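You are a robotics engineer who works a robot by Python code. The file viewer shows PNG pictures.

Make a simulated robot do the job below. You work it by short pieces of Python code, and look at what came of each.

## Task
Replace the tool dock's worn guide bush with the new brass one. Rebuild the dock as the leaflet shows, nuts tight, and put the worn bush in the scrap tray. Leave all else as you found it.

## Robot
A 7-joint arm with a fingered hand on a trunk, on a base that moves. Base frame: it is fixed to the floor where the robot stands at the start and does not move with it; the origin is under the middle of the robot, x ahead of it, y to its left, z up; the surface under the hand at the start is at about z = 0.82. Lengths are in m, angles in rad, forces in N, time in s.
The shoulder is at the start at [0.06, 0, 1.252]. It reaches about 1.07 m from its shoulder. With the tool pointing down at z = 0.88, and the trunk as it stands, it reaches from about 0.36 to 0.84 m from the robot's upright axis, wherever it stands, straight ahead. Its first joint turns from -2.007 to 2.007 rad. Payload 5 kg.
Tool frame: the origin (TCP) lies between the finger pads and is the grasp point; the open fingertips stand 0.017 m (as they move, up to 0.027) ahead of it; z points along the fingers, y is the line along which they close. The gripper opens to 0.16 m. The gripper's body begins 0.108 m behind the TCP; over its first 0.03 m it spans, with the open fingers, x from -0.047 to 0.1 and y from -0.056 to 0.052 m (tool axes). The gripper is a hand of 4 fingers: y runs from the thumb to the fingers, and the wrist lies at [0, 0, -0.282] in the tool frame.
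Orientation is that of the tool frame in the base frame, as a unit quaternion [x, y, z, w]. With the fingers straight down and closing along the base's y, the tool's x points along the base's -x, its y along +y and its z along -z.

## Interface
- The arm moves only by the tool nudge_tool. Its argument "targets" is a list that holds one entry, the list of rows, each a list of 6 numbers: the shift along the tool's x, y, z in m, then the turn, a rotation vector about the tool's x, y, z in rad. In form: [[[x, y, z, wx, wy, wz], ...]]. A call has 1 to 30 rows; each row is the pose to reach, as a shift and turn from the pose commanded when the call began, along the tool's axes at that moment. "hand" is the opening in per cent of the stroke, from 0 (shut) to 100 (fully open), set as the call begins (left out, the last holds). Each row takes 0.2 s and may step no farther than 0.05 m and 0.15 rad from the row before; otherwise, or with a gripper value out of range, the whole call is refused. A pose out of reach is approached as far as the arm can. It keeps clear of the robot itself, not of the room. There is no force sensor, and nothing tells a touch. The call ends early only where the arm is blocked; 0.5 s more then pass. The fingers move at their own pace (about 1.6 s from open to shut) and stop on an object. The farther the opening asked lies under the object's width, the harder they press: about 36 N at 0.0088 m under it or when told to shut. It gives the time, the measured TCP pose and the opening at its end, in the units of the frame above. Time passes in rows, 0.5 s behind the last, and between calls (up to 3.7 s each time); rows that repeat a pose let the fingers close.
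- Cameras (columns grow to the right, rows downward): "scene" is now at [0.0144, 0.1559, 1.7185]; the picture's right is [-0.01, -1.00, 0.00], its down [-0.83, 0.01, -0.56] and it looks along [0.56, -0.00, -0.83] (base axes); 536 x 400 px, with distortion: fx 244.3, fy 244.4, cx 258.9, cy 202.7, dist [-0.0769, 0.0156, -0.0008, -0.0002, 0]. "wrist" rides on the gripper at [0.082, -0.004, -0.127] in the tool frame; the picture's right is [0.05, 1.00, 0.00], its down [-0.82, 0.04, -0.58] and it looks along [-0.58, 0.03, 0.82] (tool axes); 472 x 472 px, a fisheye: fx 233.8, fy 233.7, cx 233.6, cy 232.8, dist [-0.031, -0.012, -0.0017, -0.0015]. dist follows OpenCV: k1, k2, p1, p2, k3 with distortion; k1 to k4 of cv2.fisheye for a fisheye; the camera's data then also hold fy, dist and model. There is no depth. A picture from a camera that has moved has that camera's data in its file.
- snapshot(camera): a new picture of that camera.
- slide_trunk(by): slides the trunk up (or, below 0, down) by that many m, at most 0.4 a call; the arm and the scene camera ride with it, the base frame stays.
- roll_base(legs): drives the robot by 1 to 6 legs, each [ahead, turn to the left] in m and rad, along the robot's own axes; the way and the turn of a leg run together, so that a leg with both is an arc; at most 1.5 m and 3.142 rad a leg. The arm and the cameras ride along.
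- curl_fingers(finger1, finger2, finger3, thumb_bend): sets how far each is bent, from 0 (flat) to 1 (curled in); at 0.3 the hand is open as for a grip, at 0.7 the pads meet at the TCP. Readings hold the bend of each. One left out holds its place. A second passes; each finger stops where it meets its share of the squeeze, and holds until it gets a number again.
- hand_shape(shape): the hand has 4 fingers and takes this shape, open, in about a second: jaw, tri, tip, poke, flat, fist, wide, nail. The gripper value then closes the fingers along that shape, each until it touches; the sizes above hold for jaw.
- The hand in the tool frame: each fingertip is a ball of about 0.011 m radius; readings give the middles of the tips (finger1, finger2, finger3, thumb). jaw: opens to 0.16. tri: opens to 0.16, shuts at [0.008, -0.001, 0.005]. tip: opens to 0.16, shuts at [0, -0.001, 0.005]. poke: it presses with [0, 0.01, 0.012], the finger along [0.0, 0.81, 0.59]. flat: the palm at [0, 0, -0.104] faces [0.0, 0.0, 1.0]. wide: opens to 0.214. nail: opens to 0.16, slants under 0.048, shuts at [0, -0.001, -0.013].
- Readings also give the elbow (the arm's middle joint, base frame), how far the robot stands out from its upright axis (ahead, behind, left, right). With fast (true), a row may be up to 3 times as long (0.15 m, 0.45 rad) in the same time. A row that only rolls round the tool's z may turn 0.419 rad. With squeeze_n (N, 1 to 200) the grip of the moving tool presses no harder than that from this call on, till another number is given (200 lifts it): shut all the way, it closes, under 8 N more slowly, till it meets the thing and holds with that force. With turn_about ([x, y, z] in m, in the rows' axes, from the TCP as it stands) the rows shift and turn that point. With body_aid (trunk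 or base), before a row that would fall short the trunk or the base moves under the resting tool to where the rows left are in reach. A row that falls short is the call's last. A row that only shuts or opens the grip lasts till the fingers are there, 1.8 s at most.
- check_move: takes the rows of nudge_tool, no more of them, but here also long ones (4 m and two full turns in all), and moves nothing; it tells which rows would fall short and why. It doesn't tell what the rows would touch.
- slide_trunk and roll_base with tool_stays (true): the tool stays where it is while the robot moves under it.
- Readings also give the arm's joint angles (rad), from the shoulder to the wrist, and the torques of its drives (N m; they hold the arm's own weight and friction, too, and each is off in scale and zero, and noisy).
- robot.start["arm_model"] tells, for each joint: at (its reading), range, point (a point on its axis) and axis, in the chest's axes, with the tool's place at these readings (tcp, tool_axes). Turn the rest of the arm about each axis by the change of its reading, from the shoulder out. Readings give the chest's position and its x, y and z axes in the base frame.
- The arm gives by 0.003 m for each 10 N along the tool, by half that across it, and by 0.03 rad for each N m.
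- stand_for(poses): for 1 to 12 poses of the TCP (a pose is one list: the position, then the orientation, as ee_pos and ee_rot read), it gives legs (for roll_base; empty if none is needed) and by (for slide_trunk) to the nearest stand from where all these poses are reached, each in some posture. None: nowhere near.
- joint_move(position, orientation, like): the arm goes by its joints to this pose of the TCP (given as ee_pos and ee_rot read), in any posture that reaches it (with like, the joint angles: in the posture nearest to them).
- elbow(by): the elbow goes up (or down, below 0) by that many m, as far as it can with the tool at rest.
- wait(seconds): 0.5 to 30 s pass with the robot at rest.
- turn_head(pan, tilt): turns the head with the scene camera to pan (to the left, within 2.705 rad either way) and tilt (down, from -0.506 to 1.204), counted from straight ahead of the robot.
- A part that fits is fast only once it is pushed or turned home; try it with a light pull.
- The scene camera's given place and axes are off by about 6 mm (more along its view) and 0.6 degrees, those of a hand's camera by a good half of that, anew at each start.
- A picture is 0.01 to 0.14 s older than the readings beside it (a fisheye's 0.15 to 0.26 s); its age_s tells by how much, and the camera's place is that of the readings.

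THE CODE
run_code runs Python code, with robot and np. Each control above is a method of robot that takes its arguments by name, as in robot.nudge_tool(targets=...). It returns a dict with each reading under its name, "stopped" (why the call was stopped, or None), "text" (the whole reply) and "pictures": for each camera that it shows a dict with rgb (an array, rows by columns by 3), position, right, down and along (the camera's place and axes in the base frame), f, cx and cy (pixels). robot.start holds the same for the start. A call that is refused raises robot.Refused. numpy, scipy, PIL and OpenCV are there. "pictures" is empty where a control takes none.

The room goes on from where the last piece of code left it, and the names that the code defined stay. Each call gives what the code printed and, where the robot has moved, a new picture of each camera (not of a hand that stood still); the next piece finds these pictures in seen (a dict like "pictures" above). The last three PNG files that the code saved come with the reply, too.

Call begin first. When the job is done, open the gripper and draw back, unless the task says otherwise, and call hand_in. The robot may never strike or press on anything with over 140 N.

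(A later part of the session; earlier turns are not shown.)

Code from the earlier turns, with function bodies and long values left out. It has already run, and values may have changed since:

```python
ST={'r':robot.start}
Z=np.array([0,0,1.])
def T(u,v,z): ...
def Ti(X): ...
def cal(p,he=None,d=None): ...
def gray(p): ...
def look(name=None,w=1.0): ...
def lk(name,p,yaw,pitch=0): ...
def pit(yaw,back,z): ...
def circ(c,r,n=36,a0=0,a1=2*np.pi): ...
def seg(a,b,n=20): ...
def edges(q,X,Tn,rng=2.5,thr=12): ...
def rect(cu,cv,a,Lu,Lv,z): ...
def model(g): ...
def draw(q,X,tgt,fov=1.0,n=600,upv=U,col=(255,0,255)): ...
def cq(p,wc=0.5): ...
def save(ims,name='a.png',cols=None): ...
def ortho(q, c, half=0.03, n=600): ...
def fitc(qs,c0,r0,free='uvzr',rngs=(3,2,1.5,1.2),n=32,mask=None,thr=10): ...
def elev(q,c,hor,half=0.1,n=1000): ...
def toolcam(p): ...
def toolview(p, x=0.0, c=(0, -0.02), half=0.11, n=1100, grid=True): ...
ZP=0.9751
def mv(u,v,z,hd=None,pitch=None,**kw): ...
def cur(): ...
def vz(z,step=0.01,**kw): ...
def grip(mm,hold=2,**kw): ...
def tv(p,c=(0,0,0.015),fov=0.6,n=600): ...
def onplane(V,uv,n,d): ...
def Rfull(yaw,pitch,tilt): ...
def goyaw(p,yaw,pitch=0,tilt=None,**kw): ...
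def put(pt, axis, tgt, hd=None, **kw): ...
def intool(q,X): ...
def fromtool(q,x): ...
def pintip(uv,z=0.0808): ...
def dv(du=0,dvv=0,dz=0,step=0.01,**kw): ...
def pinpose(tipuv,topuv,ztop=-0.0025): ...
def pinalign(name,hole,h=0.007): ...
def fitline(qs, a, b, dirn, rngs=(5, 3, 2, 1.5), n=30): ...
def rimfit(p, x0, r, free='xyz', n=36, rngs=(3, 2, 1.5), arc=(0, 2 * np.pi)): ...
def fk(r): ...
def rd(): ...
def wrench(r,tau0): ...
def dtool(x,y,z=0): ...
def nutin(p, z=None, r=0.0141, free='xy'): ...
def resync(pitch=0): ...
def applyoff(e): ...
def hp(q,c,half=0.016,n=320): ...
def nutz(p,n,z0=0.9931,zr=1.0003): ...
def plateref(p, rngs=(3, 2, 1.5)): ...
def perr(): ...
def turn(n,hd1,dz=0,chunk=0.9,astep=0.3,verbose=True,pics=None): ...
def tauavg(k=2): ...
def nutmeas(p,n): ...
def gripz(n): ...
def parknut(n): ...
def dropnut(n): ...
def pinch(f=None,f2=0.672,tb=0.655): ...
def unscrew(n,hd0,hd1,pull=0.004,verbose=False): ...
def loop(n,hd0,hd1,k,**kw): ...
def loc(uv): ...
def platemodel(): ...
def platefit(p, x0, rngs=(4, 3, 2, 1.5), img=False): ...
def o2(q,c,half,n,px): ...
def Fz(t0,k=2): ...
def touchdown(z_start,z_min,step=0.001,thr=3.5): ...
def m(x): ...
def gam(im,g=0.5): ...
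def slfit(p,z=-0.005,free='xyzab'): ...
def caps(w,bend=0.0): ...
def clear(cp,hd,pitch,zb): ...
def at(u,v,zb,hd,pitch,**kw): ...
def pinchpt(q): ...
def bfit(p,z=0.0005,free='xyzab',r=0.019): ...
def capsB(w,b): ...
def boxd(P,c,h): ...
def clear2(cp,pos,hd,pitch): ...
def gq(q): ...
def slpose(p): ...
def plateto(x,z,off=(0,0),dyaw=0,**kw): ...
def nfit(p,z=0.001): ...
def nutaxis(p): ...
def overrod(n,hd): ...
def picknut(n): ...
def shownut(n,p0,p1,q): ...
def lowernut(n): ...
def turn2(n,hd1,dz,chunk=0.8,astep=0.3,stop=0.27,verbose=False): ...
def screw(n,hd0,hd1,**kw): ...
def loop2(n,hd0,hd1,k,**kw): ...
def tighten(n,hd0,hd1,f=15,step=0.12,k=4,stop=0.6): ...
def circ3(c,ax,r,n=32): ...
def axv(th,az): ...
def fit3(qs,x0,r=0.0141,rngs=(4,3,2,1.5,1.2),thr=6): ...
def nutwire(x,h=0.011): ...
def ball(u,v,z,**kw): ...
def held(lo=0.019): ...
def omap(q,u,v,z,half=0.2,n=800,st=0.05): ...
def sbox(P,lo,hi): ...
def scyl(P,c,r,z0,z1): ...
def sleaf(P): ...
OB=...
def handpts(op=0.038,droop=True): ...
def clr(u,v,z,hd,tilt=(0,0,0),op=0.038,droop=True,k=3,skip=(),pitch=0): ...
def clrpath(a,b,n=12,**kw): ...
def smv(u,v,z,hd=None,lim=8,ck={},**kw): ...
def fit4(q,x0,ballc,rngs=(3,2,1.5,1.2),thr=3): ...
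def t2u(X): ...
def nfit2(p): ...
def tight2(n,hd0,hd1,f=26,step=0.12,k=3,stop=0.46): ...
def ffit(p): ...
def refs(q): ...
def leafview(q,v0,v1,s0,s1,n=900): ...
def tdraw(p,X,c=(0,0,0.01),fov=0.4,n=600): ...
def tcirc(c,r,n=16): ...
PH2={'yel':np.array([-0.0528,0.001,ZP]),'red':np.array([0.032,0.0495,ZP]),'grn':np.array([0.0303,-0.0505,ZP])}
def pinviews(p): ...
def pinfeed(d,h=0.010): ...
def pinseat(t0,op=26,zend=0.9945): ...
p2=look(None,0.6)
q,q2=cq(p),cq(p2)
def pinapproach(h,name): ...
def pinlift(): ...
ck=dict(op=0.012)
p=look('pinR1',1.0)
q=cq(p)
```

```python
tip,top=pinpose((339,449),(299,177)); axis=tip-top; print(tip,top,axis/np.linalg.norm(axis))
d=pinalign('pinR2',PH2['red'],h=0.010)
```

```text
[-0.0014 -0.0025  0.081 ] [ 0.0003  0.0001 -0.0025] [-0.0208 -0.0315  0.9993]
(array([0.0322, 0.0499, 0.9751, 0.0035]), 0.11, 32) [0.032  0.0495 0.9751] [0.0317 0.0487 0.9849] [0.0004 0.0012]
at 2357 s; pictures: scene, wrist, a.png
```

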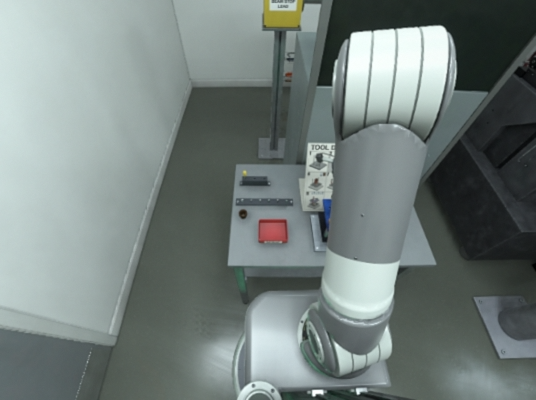

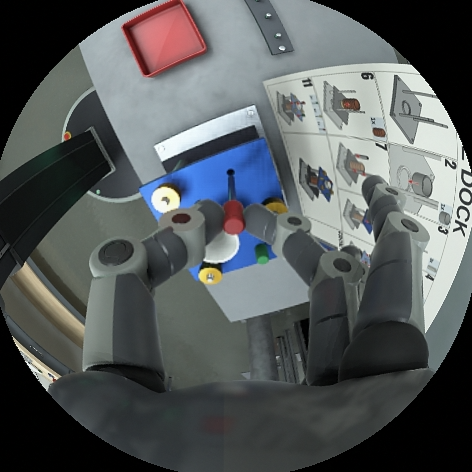

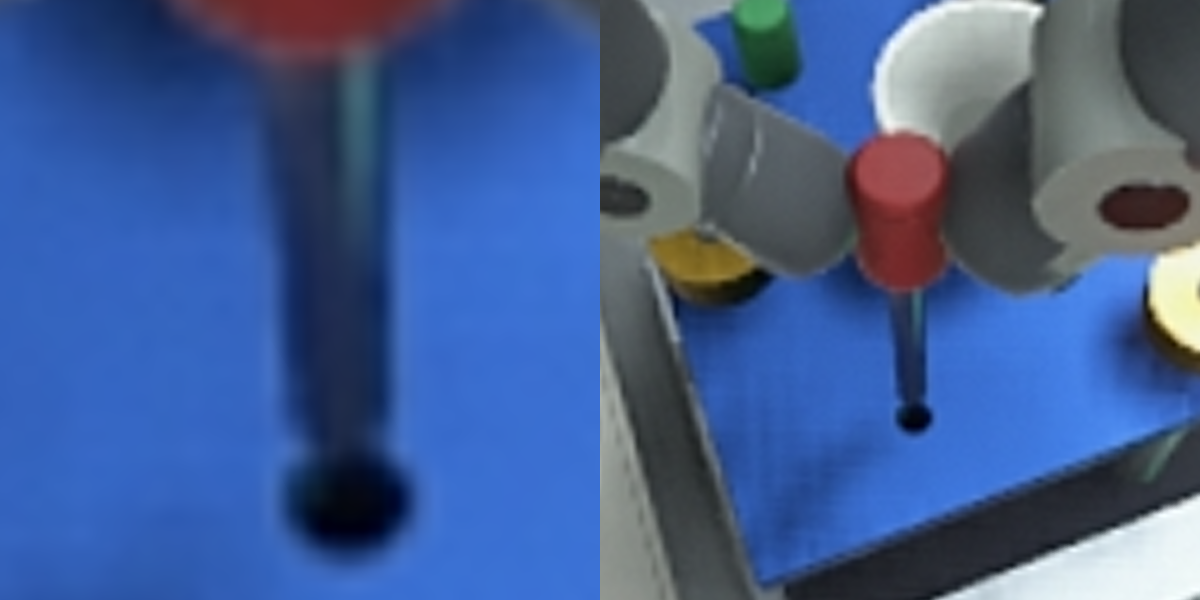

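```python
t0=pinfeed(d)
```

```text
0.004 [-0.5 -0.1 -1. ] [0.3 0.7 0.1]
0.001 [ 0.3 -0.2 -1.7] [-0.   0.9 -1.1]
-0.002 [-0.  -0.5 -0.9] [-1.   0.7 -0.4]
-0.005 [ 0.3 -0.3 -0.4] [-0.8  0.4  0.9]
-0.008 [-0.2 -0.5 -0. ] [ 0.4 -0.8  0.9]
at 2367 s; pictures: scene, wrist, a.png
```

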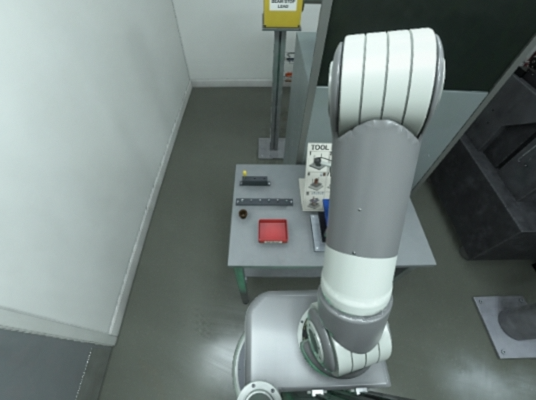

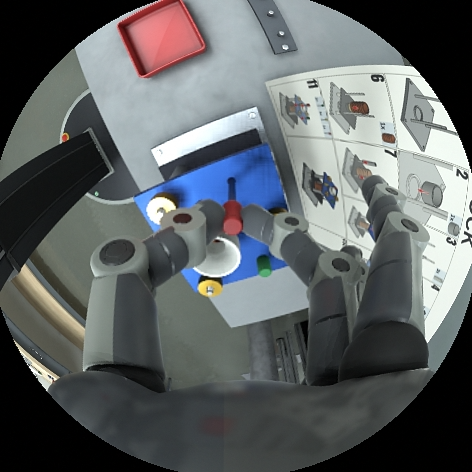

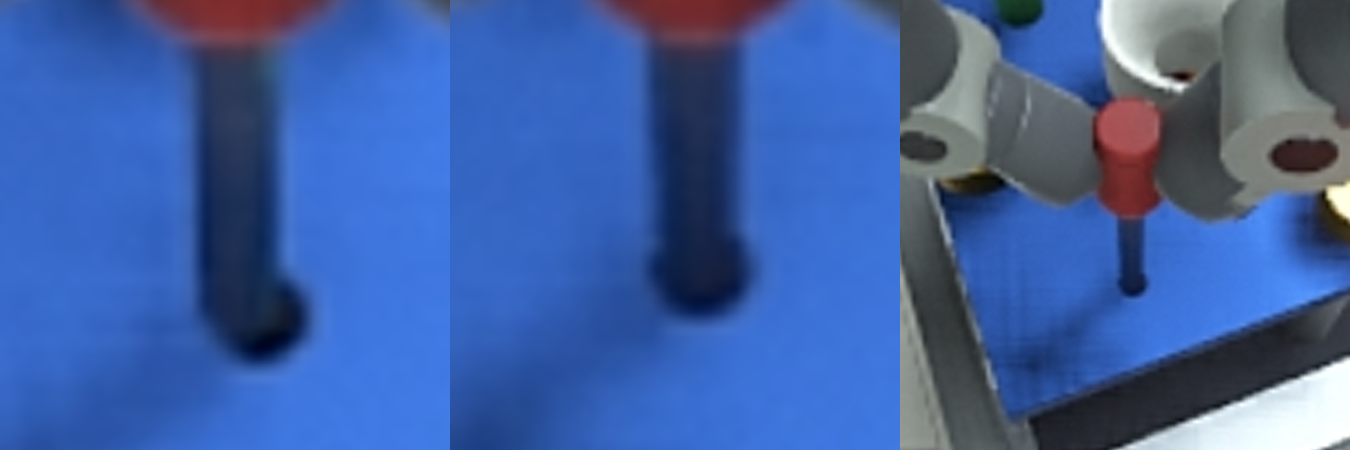

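```python
p,z=pinseat(t0,zend=0.9948); grip(25,4); p1=look(None,0.5); vz(1.04,0.006,tilt=[0,0,0]); p2=look(None,0.6)
OB['pinR']=lambda P:scyl(P,PH2['red'],0.0075,0.97,0.9975)
save([tv(p,(0,0,0.01),0.6,500)['rgb']]+[draw(cq(k),np.vstack([circ(T(*PH2['red'][:2],0.9965),0.007,16)[0],circ(T(*PH2['red']),0.007,16)[0]]),T(*PH2['red'][:2],0.985),0.4,500,upv=Z) for k in (p1,p2)])
```

```text
1.035 [-0.1 -0.6 -1.2] [ 0.2  0.1 -0.1] 0.0073
1.02 [-0.2 -2.3 -2. ] [-0.3 -1.  -0.7] 0.0073
1.005 [-1.1 -2.7 -2. ] [-0.9 -0.8 -0.1] 0.0073
0.999 [-0.5 -2.7 -3.5] [-1.5  0.7 -0.7] 0.0066
0.997 [-0.6 -3.  -3.6] [-0.9 -0.1  0.6] 0.0066
0.9955 [ 0.1 -2.7 -2. ] [-1.1  0.1  0.5] 0.0066
0.9948 [-0.5 -3.2 -3.2] [-0.5  0.5  0.7] 0.0067
at 2386 s; pictures: scene, wrist, a.png
```

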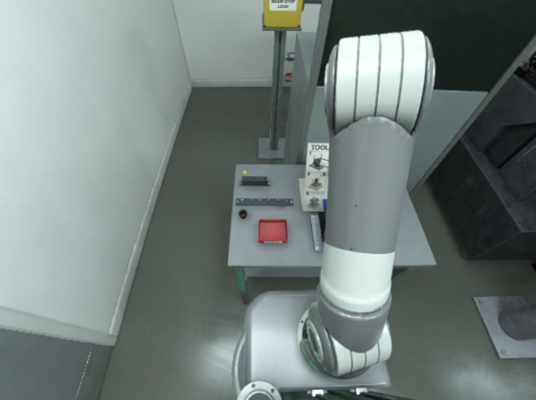

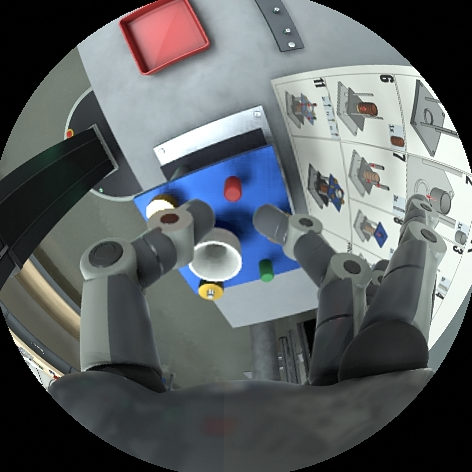

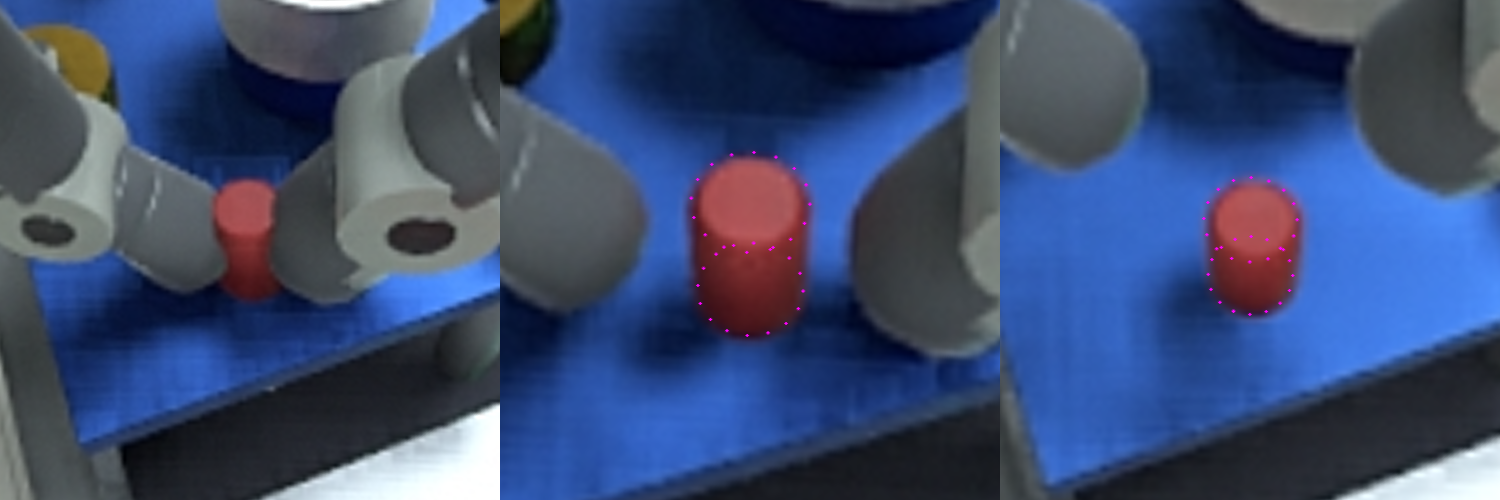

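```python
p0=pinapproach((0.2795,0.379),'pinY0')
h=PH2['yel']; print([(float(round(hd,2)),clr(h[0],h[1],0.996,hd,op=0.022,skip=('dock',),k=1)[0]) for hd in np.arange(0.4,-0.7,-0.1)])
```

```text
clear [(28.3, 'pinR', 'f2', 0.0), (34.1, 'funnel', 'th', 0.0), (38.5, 'rodB', 'f2', 0.0)]
  clear [(79.1, 'leaflet', 'f3', 0.71), (91.2, 'funnel', 'th', 0.0), (96.2, 'pinR', 'f2', 0.0)]
  clear [(104.8, 'leaflet', 'f3', 0.08), (125.5, 'pinY', 'f2', 1.0), (171.5, 'pinblock', 'f2', 1.0)]
  clear [(15.1, 'pinY', 'f2', 1.0), (56.6, 'pinblock', 'f2', 1.0), (97.0, 'table', 'f2', 1.0)]
(array([0.2803, 0.3795, 0.9072, 0.007 ]), 0.41, 31) [0.0015 0.0003]
(array([ 0.0002, -0.0013, -0.0025,  0.    ,  0.    ,  0.007 ]), 0.31, 30) [0.2805 0.3796 0.9068]
[(0.4, (2.7, 'nutFR', 'th')), (0.3, (2.4, 'nutFR', 'th')), (0.2, (2.7, 'nutFR', 'th')), (0.1, (3.5, 'nutFR', 'th')), (0.0, (1.7, 'nutFL', 'f2')), (-0.1, (0.1, 'nutFL', 'f2')), (-0.2, (-0.9, 'nutFL', 'f2')), (-0.3, (-1.8, 'nutFL', 'f2')), (-0.4, (-1.7, 'nutFL', 'f2')), (-0.5, (-0.7, 'nutFL', 'f2')), (-0.6, (-5.4, 'pinR', 'f3'))]
at 2397 s; pictures: scene, wrist, a.png
```

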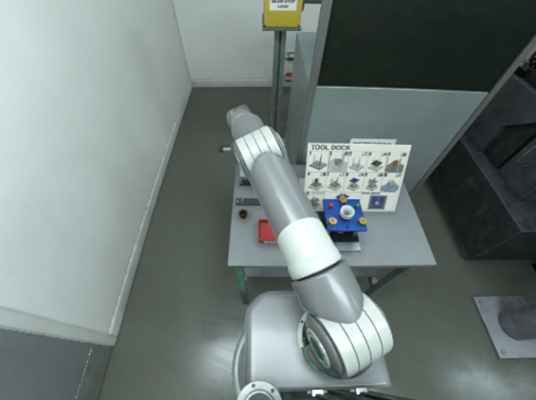

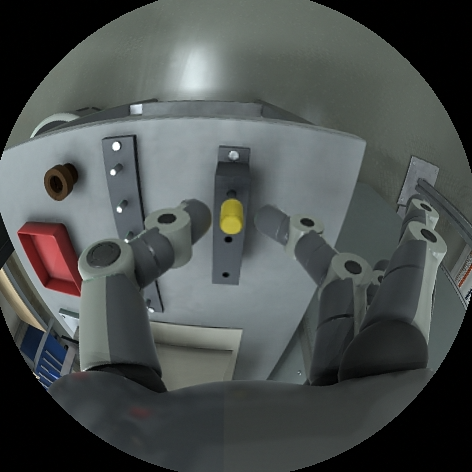

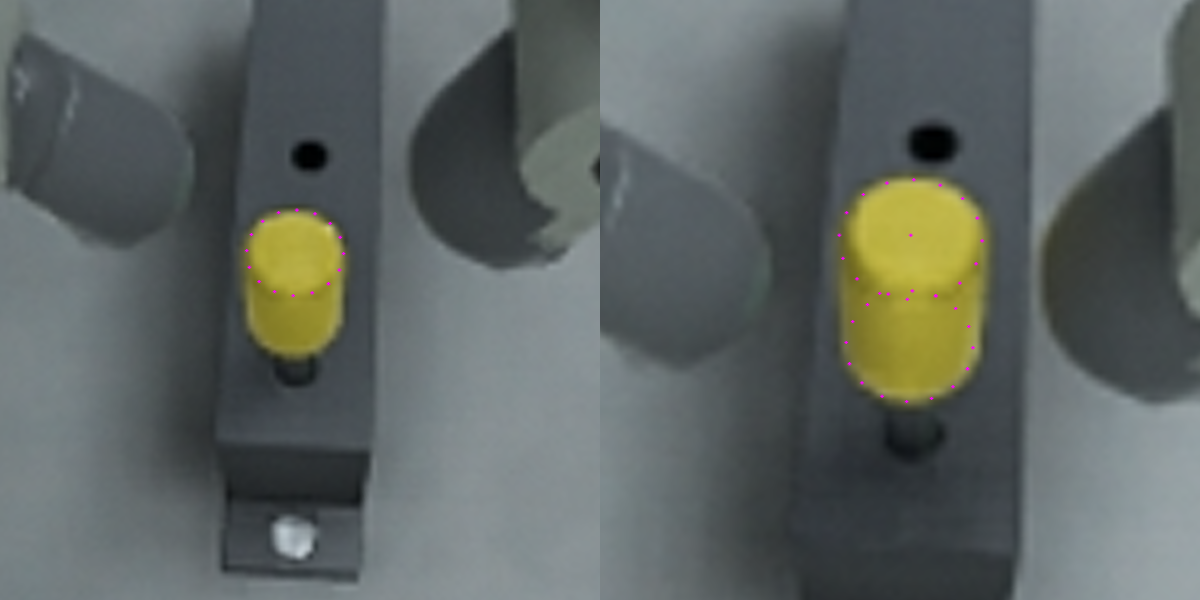

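```python
pinlift(); del OB['pinY']; ck=dict(op=0.012)
smv(0.18,0.31,1.06,-1.0,ck=ck,step=0.014,astep=0.07); smv(0.0,0.2,1.11,0.08,ck=ck,step=0.014,astep=0.07); held(0.006); smv(-0.055,0.08,1.105,ck=ck,step=0.014); smv(-0.054,0.001,1.10,ck=ck,step=0.012); smv(*PH2['yel'][:2],1.072,ck=ck,step=0.01); held(0.006)
p=look('pinY1',1.0); q=cq(p); print(fitc([q],PH2['yel'],0.0035,'uv')); save(pinviews(p))
```

```text
t 2399.3 w 0.011 bend [0.2, 0.69, 0.16, 0.66] tips [[0.0299, 0.1028, 0.0009], [-0.0004, 0.0141, 0.0062], [-0.0296, 0.1079, -0.0012], [-0.0005, -0.0207, 0.0039]] tau [0.18, -33.73, -4.0, -10.49, 0.0, 0.08, -0.05]
[ 0.2 -0.3 -0.3]
[0.3 0.3 0.3]
gap 0.0089
gap 0.0089
gap 0.0090
  clear [(121.5, 'pinblock', 'f2', 0.0), (162.0, 'table', 'f2', 0.0), (167.8, 'pegs', 'th', 0.0)]
  clear [(152.7, 'nutFL', 'th', 1.0), (154.8, 'dock', 'th', 1.0), (155.9, 'pinR', 'th', 1.0)]
gap 0.0090
  clear [(90.4, 'nutFL', 'th', 1.0), (93.8, 'funnel', 'th', 1.0), (112.4, 'boss', 'th', 1.0)]
  clear [(76.2, 'funnel', 'f2', 1.0), (85.2, 'nutFL', 'f2', 0.62), (90.8, 'nutFR', 'th', 1.0)]
  clear [(49.9, 'funnel', 'f2', 1.0), (64.0, 'nutFL', 'f2', 1.0), (65.1, 'nutFR', 'th', 1.0)]
gap 0.0090
(array([-0.0532,  0.0016,  0.9751,  0.0035]), 0.17, 32)
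at 2421 s; pictures: scene, wrist, a.png
```

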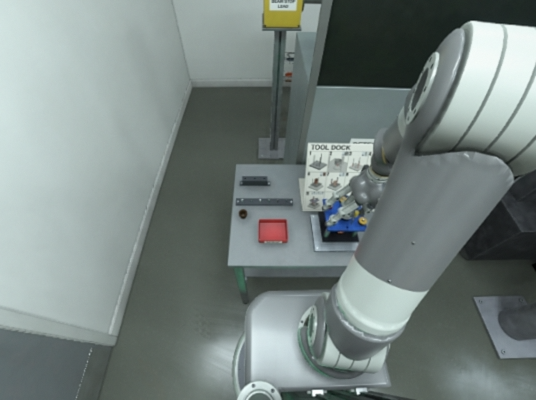

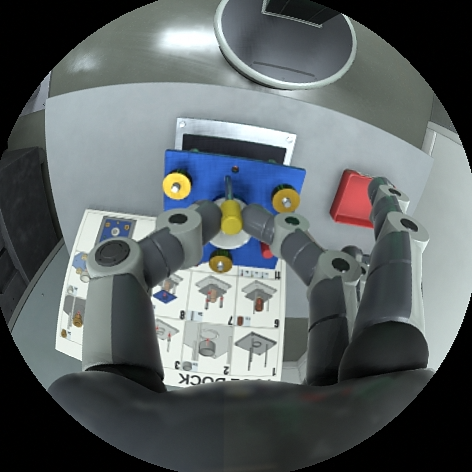

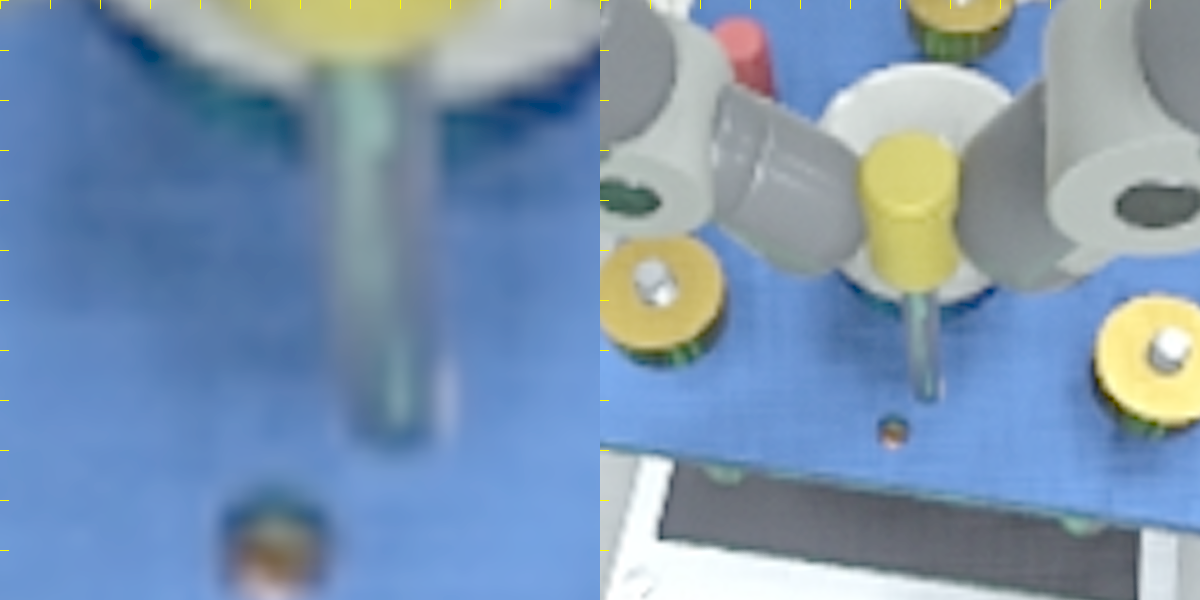

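```python
tip,top=pinpose((396,452),(310,175)); axis=tip-top; print(tip,top,axis/np.linalg.norm(axis))
d=pinalign('pinY2',PH2['yel'],h=0.010); print(ST['tilt'], clr(*cur()[:2],0.9965,0.08,tilt=ST['tilt'],op=0.021,skip=('dock',),k=4), clr(*cur()[:2],0.9965,0.08,tilt=ST['tilt'],op=0.01,k=4))
```

```text
[-0.0014 -0.0058  0.081 ] [-0.0001 -0.0013 -0.0025] [-0.0158 -0.0538  0.9984]
(array([-0.054 ,  0.0018,  0.9751,  0.0035]), 0.1, 32) [-0.0528  0.001   0.9751] [-0.052   0.0007  0.985 ] [-0.0021  0.001 ]
[-0.0538  0.0158  0.    ] [(3.6, 'nutFR', 'th'), (4.6, 'nutFL', 'f2'), (15.1, 'funnel', 'th'), (17.3, 'boss', 'th')] [(4.5, 'dock', 'f2'), (6.5, 'nutFR', 'th'), (6.6, 'nutFL', 'f2'), (13.6, 'funnel', 'th')]
at 2423 s; pictures: scene, wrist, a.png
```

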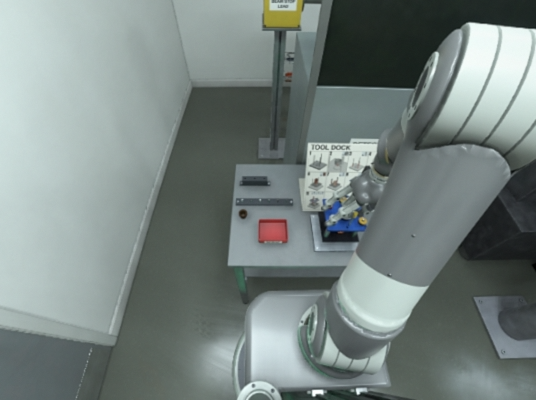

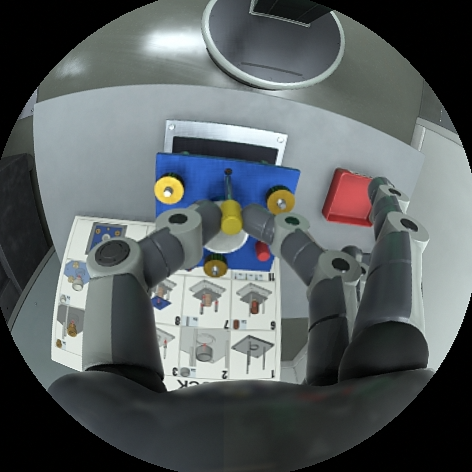

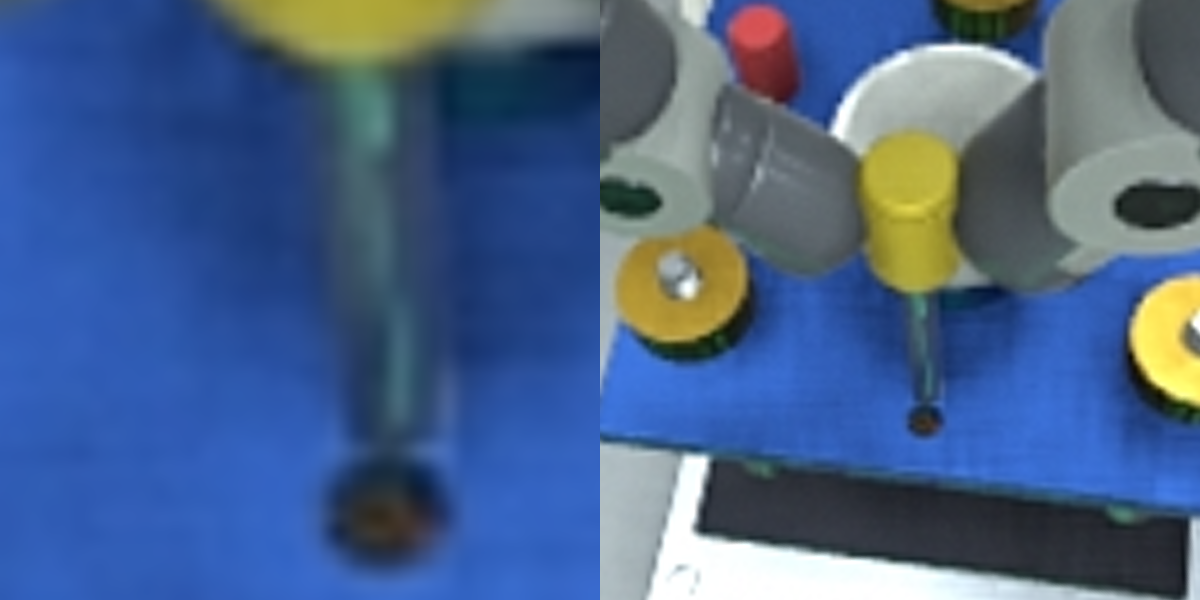

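```python
dv(d[0],d[1],-0.005,step=0.003); p=look(None,0.6); q=cq(p)
f=fitc([q],PH2['yel']+[-0.001,0.0005,0],0.0035,'uv',mask=lambda q,X:((X-T(*PH2['yel']))@q['Rt'].apply([1,0,0]))>-0.001); d=f[0][:2]-fromtool(q,tip)[:2]; print(f,fromtool(q,tip),d)
imk=tv(p,(0,0,0.06),0.16,600)['rgb']; save([imk],'c.png')
assert np.abs(d).max()<0.0015
t0=pinfeed(d*0.7,h=0.005)
```

```text
(array([-0.0539,  0.0022,  0.9751,  0.0035]), 0.12, 22) [-0.0546  0.002   0.98  ] [0.0007 0.0002]
0.004 [0.3 0.6 0.1] [ 0.1 -2.2  1.7]
0.001 [-0.  -0.2  0.5] [ 0.4 -0.9  0.1]
-0.002 [ 0.8  0.4 -0.2] [-0.4 -0.8  0.6]
-0.005 [1.  0.2 2.9] [-1.1 -0.2 -0.6]
-0.008 [0.3 0.4 1.8] [-0.4 -0.2 -0.6]
at 2434 s; pictures: scene, wrist, c.png, a.png
```

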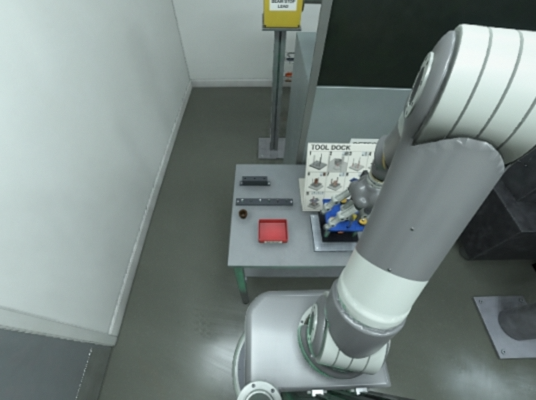

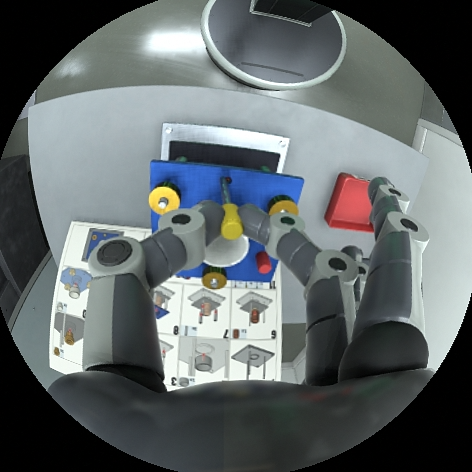

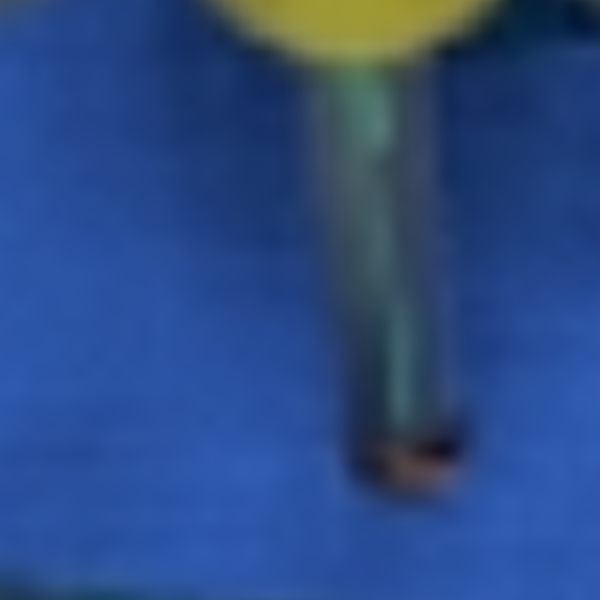

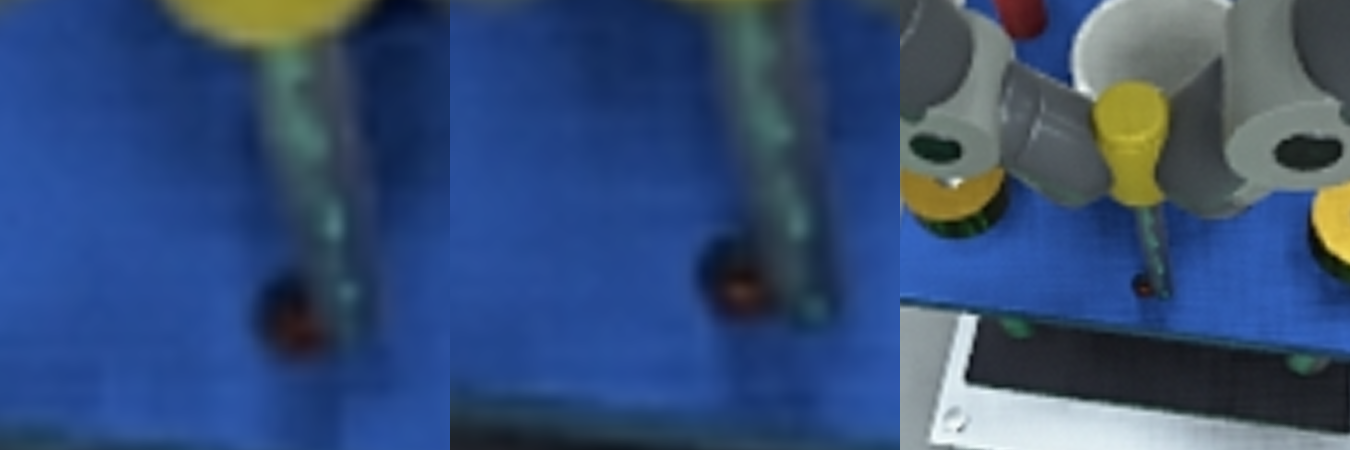

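```python
rd(); dv(dz=0.004,step=0.002); p=look('pinY3',1.0); q=cq(p); rd(); print(cur(),fitc([q],PH2['yel']+[-0.001,0.0005,0],0.0035,'uv'))
save(pinviews(p))
```

```text
t 2434.1 w 0.0088 bend [0.23, 0.7, 0.27, 0.67] tips [[0.0298, 0.0988, 0.0039], [0.0001, 0.0106, 0.0054], [-0.0304, 0.0953, 0.0036], [0.001, -0.0171, 0.0024]] tau [-0.49, -15.48, -1.34, -8.02, 0.05, 0.33, 0.02]
  t 2435.7 w 0.0088 bend [0.23, 0.7, 0.27, 0.67] tips [[0.0298, 0.0988, 0.0039], [0.0001, 0.0106, 0.0054], [-0.0304, 0.0953, 0.0036], [0.001, -0.0171, 0.0024]] tau [-0.1, -15.69, -1.66, -7.85, 0.11, 0.34, 0.06]
[-0.0546  0.0036  1.0523] (array([-0.0532,  0.0023,  0.9751,  0.0035]), 0.17, 32)
at 2436 s; pictures: scene, wrist, a.png
```

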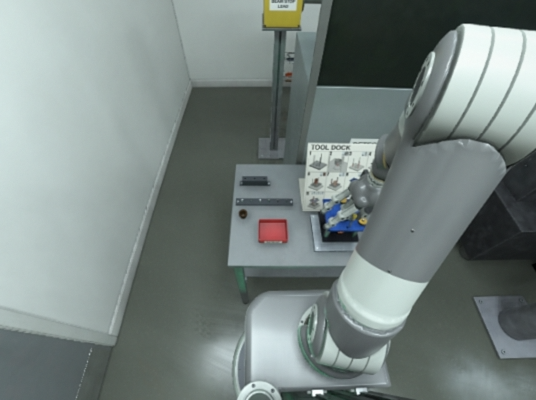

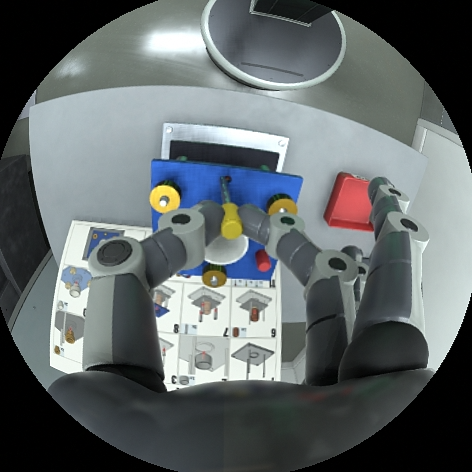

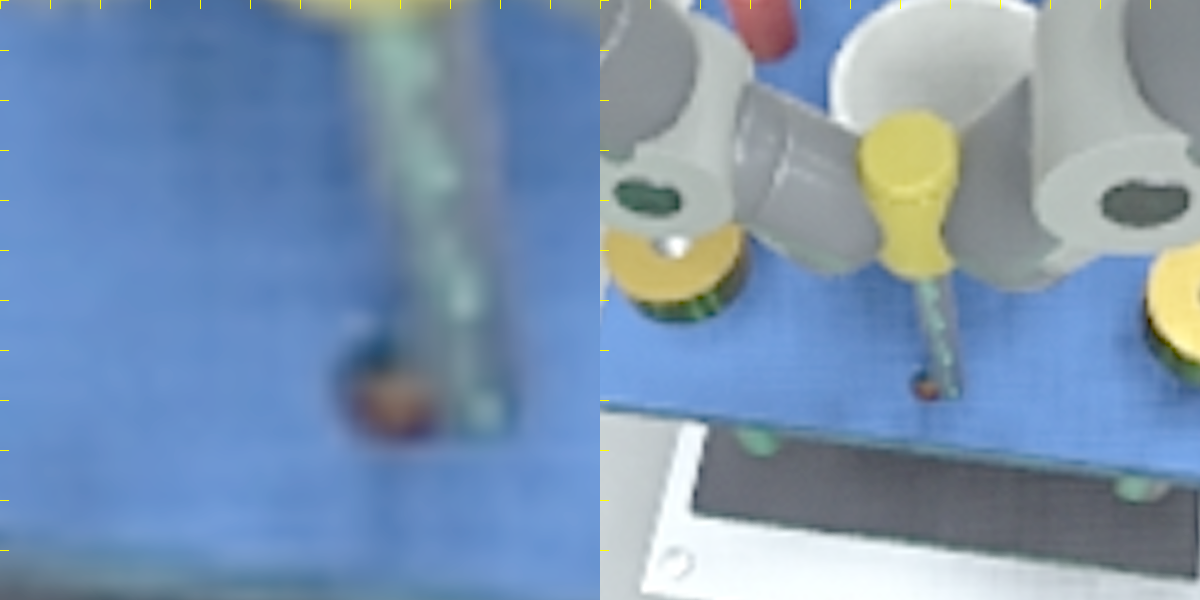

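```python
for zt in (-0.006,-0.008,-0.0095):
    t_,o_=pinpose((482,440),(309,154),zt); print(zt,t_,o_,fromtool(q,t_))
tip,top=pinpose((482,440),(309,154),-0.008); axis=tip-top
off=fromtool(q,tip)-Ti(ST['p']+ST['R'].apply(tip)); print('off',off)
hole=np.array([-0.0532,0.0023,ZP]); dv(dz=0.002)
put(tip,axis,np.r_[hole[:2]-off[:2],ZP+0.0035],step=0.002); p=look('pinY4',0.8); q=cq(p); print(ST['tilt'])
f=fitc([q],hole,0.0035,'uv',mask=lambda q,X:((X-T(*hole))@q['Rt'].apply([1,0,0]))>-0.001); d=f[0][:2]-fromtool(q,tip)[:2]; print(f,fromtool(q,tip),d)
save(pinviews(p))
```

```text
-0.006 [-0.001  -0.0107  0.0775] [-0.0011 -0.0011 -0.006 ] [-0.0536 -0.0032  0.9739]
-0.008 [-0.0002 -0.0107  0.0755] [ 0.0003 -0.0012 -0.008 ] [-0.0543 -0.0033  0.9759]
-0.0095 [ 0.0004 -0.0106  0.074 ] [ 0.0013 -0.0012 -0.0095] [-0.0549 -0.0033  0.9774]
off [ 0.0007 -0.0002 -0.0005]
[-0.113   0.0064  0.    ]
(array([-0.0536,  0.0016,  0.9751,  0.0035]), 0.1, 20) [-0.0536  0.0018  0.9783] [ 0.     -0.0002]
at 2438 s; pictures: scene, wrist, a.png
```

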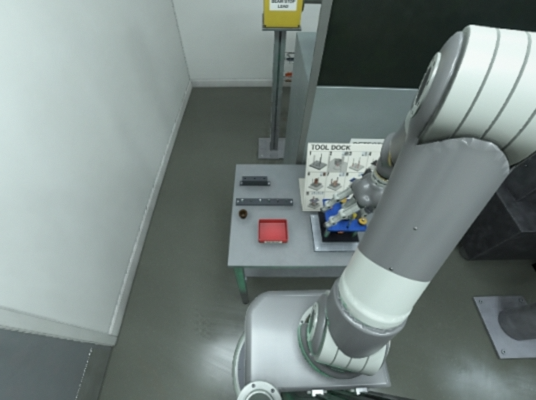

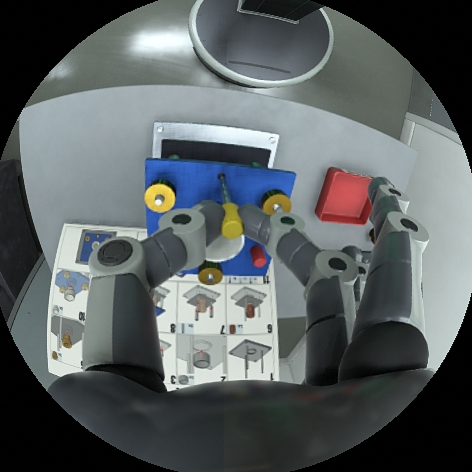

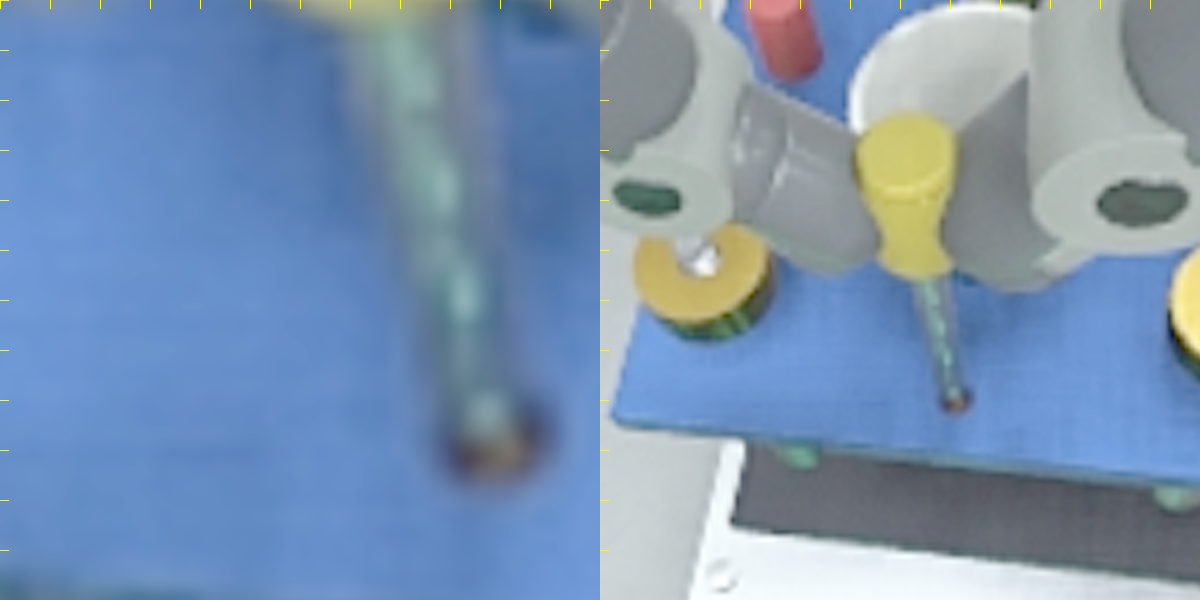

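```python
dv(*d); t0=tauavg(2); L=[]
for i in range(4):
    dv(dz=-0.002,step=0.002); F=Fz(t0); pk=look(None,0); print(F,perr()); L.append(tv(pk,(0,-0.008,0.07),0.12,400)['rgb'])
    if F[2]>2.8: break
save([gam(x_) for x_ in L]+[tv(pk,(0,0,0.035),0.55,400)['rgb']])
```

```text
[ 0.1 -0.1  0. ] [-0.3 -0.8  0.4]
[ 0.4 -0.2  1.1] [1.2 0.2 0.6]
[ 0.7 -0.5 -0.4] [-0.9 -1.   0.4]
[ 0.8 -0.6 -1.3] [-1.7 -0.6  0.1]
at 2445 s; pictures: scene, wrist, a.png
```

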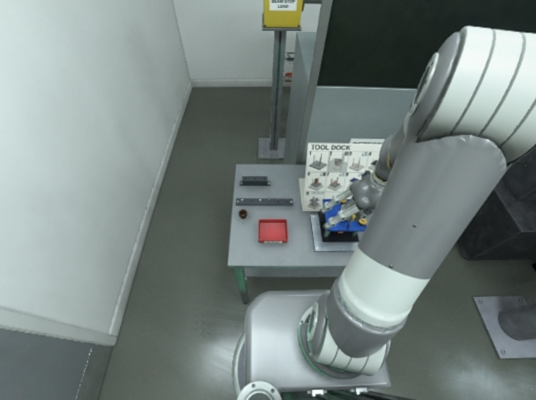

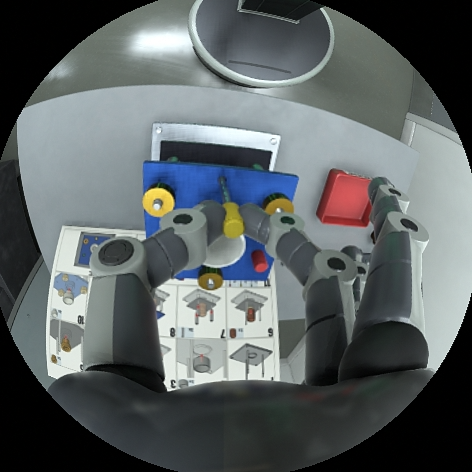

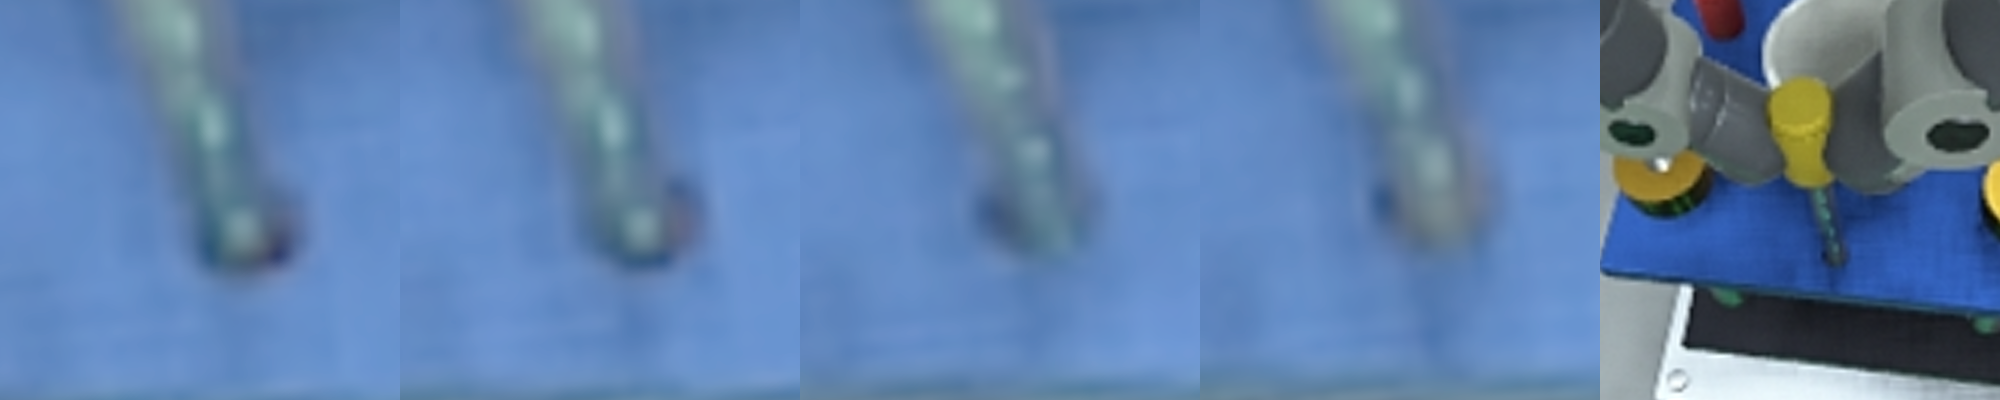

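```python
for z in (1.035,1.02):
    vz(z,0.003); F=Fz(t0); print(z,F,perr(),ST['r']['width'])
    assert F[2]<4
p=look(None,0.5); q=cq(p); print(cur(),fromtool(q,(0,-0.002,0.005))); rd()
for tx in (-0.113,-0.06,-0.02):
    for z in (0.998,0.995): print(tx,z,clr(*cur()[:2],z,0.08,tilt=(tx,0,0),op=0.021,k=4))
save([tv(p,(0,0,0.025),0.6,600)['rgb']])
```

```text
1.035 [ 1.2 -0.  -1.1] [-0.1 -0.3  0.2] 0.0062
1.02 [ 1.3  0.4 -0.3] [-0.9 -0.8  0. ] 0.0057
[-0.0538  0.0044  1.02  ] [-0.0533  0.0027  1.0147]
  t 2450.2 w 0.0057 bend [0.23, 0.7, 0.27, 0.67] tips [[0.0298, 0.0988, 0.0039], [-0.0001, 0.0093, 0.0068], [-0.0304, 0.0953, 0.0036], [-0.0003, -0.0159, 0.0022]] tau [-0.28, -17.29, -2.51, -8.09, 0.24, 0.45, 0.01]
-0.113 0.998 [(4.4, 'nutFR', 'th'), (5.2, 'dock', 'th'), (6.5, 'nutFL', 'f2'), (14.9, 'funnel', 'th')]
-0.113 0.995 [(2.0, 'nutFR', 'th'), (2.2, 'dock', 'th'), (4.6, 'nutFL', 'f2'), (15.0, 'funnel', 'th')]
-0.06 0.998 [(5.3, 'nutFL', 'f2'), (6.0, 'nutFR', 'th'), (6.4, 'dock', 'th'), (15.0, 'funnel', 'th')]
-0.06 0.995 [(3.4, 'dock', 'th'), (3.4, 'nutFL', 'f2'), (3.9, 'nutFR', 'th'), (15.0, 'funnel', 'th')]
-0.02 0.998 [(4.3, 'nutFL', 'f2'), (5.6, 'dock', 'f2'), (7.2, 'nutFR', 'th'), (15.1, 'funnel', 'th')]
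-0.02 0.995 [(2.6, 'dock', 'f2'), (2.6, 'nutFL', 'f2'), (5.1, 'nutFR', 'th'), (15.1, 'funnel', 'th')]
at 2450 s; pictures: scene, wrist, a.png
```

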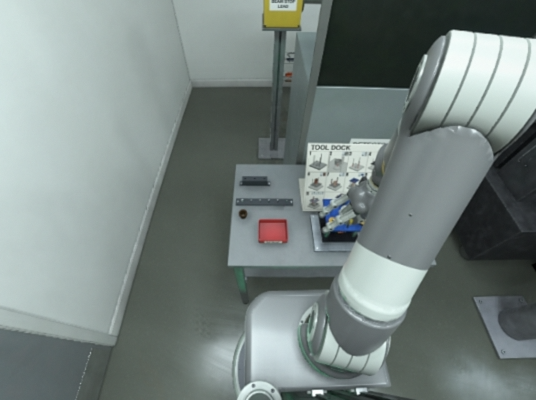

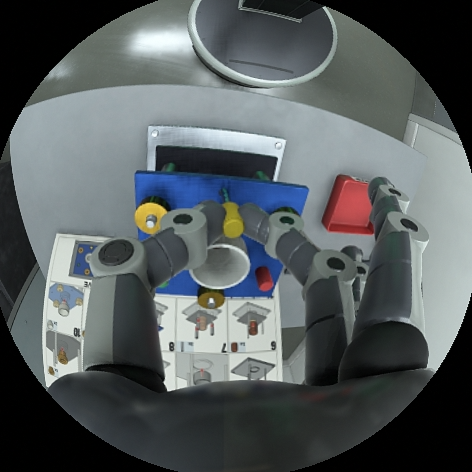

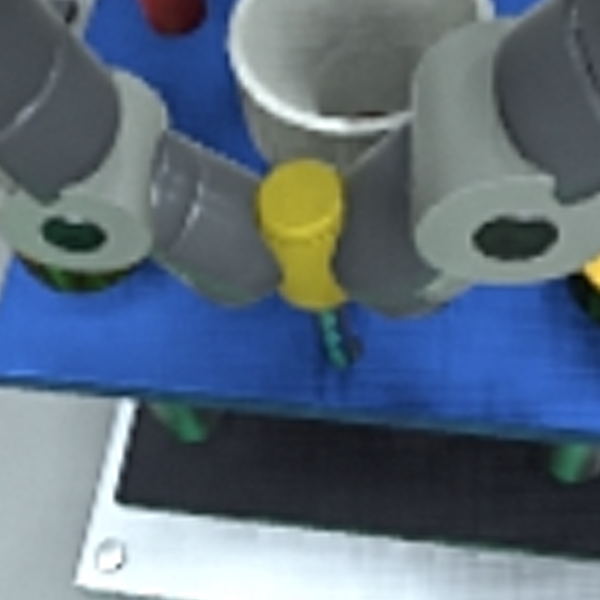

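```python
c=cur(); mv(c[0]+0.0003,c[1]-0.0012,1.01,tilt=[-0.09,0.005,0],step=0.003); print(Fz(t0))
for z in (1.002,0.998,0.996):
    vz(z,0.003); F=Fz(t0); print(z,F,perr())
    assert F[2]<4.5
grip(21,4); p1=look(None,0.7); rd(); vz(1.04,0.005); vz(1.06,0.01,tilt=[0,0,0]); p2=look(None,0.6)
h=np.array([-0.0533,0.0015,ZP]); OB['pinY']=lambda P:scyl(P,(-0.0533,0.0015),0.0075,0.97,0.9975)
save([draw(cq(k),np.vstack([circ(T(*h[:2],0.9965),0.007,16)[0],circ(T(*h),0.007,16)[0]]),T(*h[:2],0.985),0.4,600,upv=Z) for k in (p1,p2)])
```

```text
[ 1.4 -0.4 -1.4]
1.002 [ 1.8 -0.  -0.9] [-0.6  0.4 -1.3]
0.998 [ 2.4  0.  -1.5] [ 0.5 -0.1  0.2]
0.996 [ 2.4 -0.1 -0.9] [-0.2 -1.6  1.4]
  t 2460.2 w 0.0223 bend [0.01, 0.65, 0.03, 0.65] tips [[0.0295, 0.1256, -0.016], [0.0, 0.0204, 0.0063], [-0.0301, 0.1209, -0.0119], [0.0003, -0.0235, 0.004]] tau [-0.39, -17.9, -2.28, -7.37, 0.08, 0.47, 0.06]
at 2464 s; pictures: scene, wrist, a.png
```

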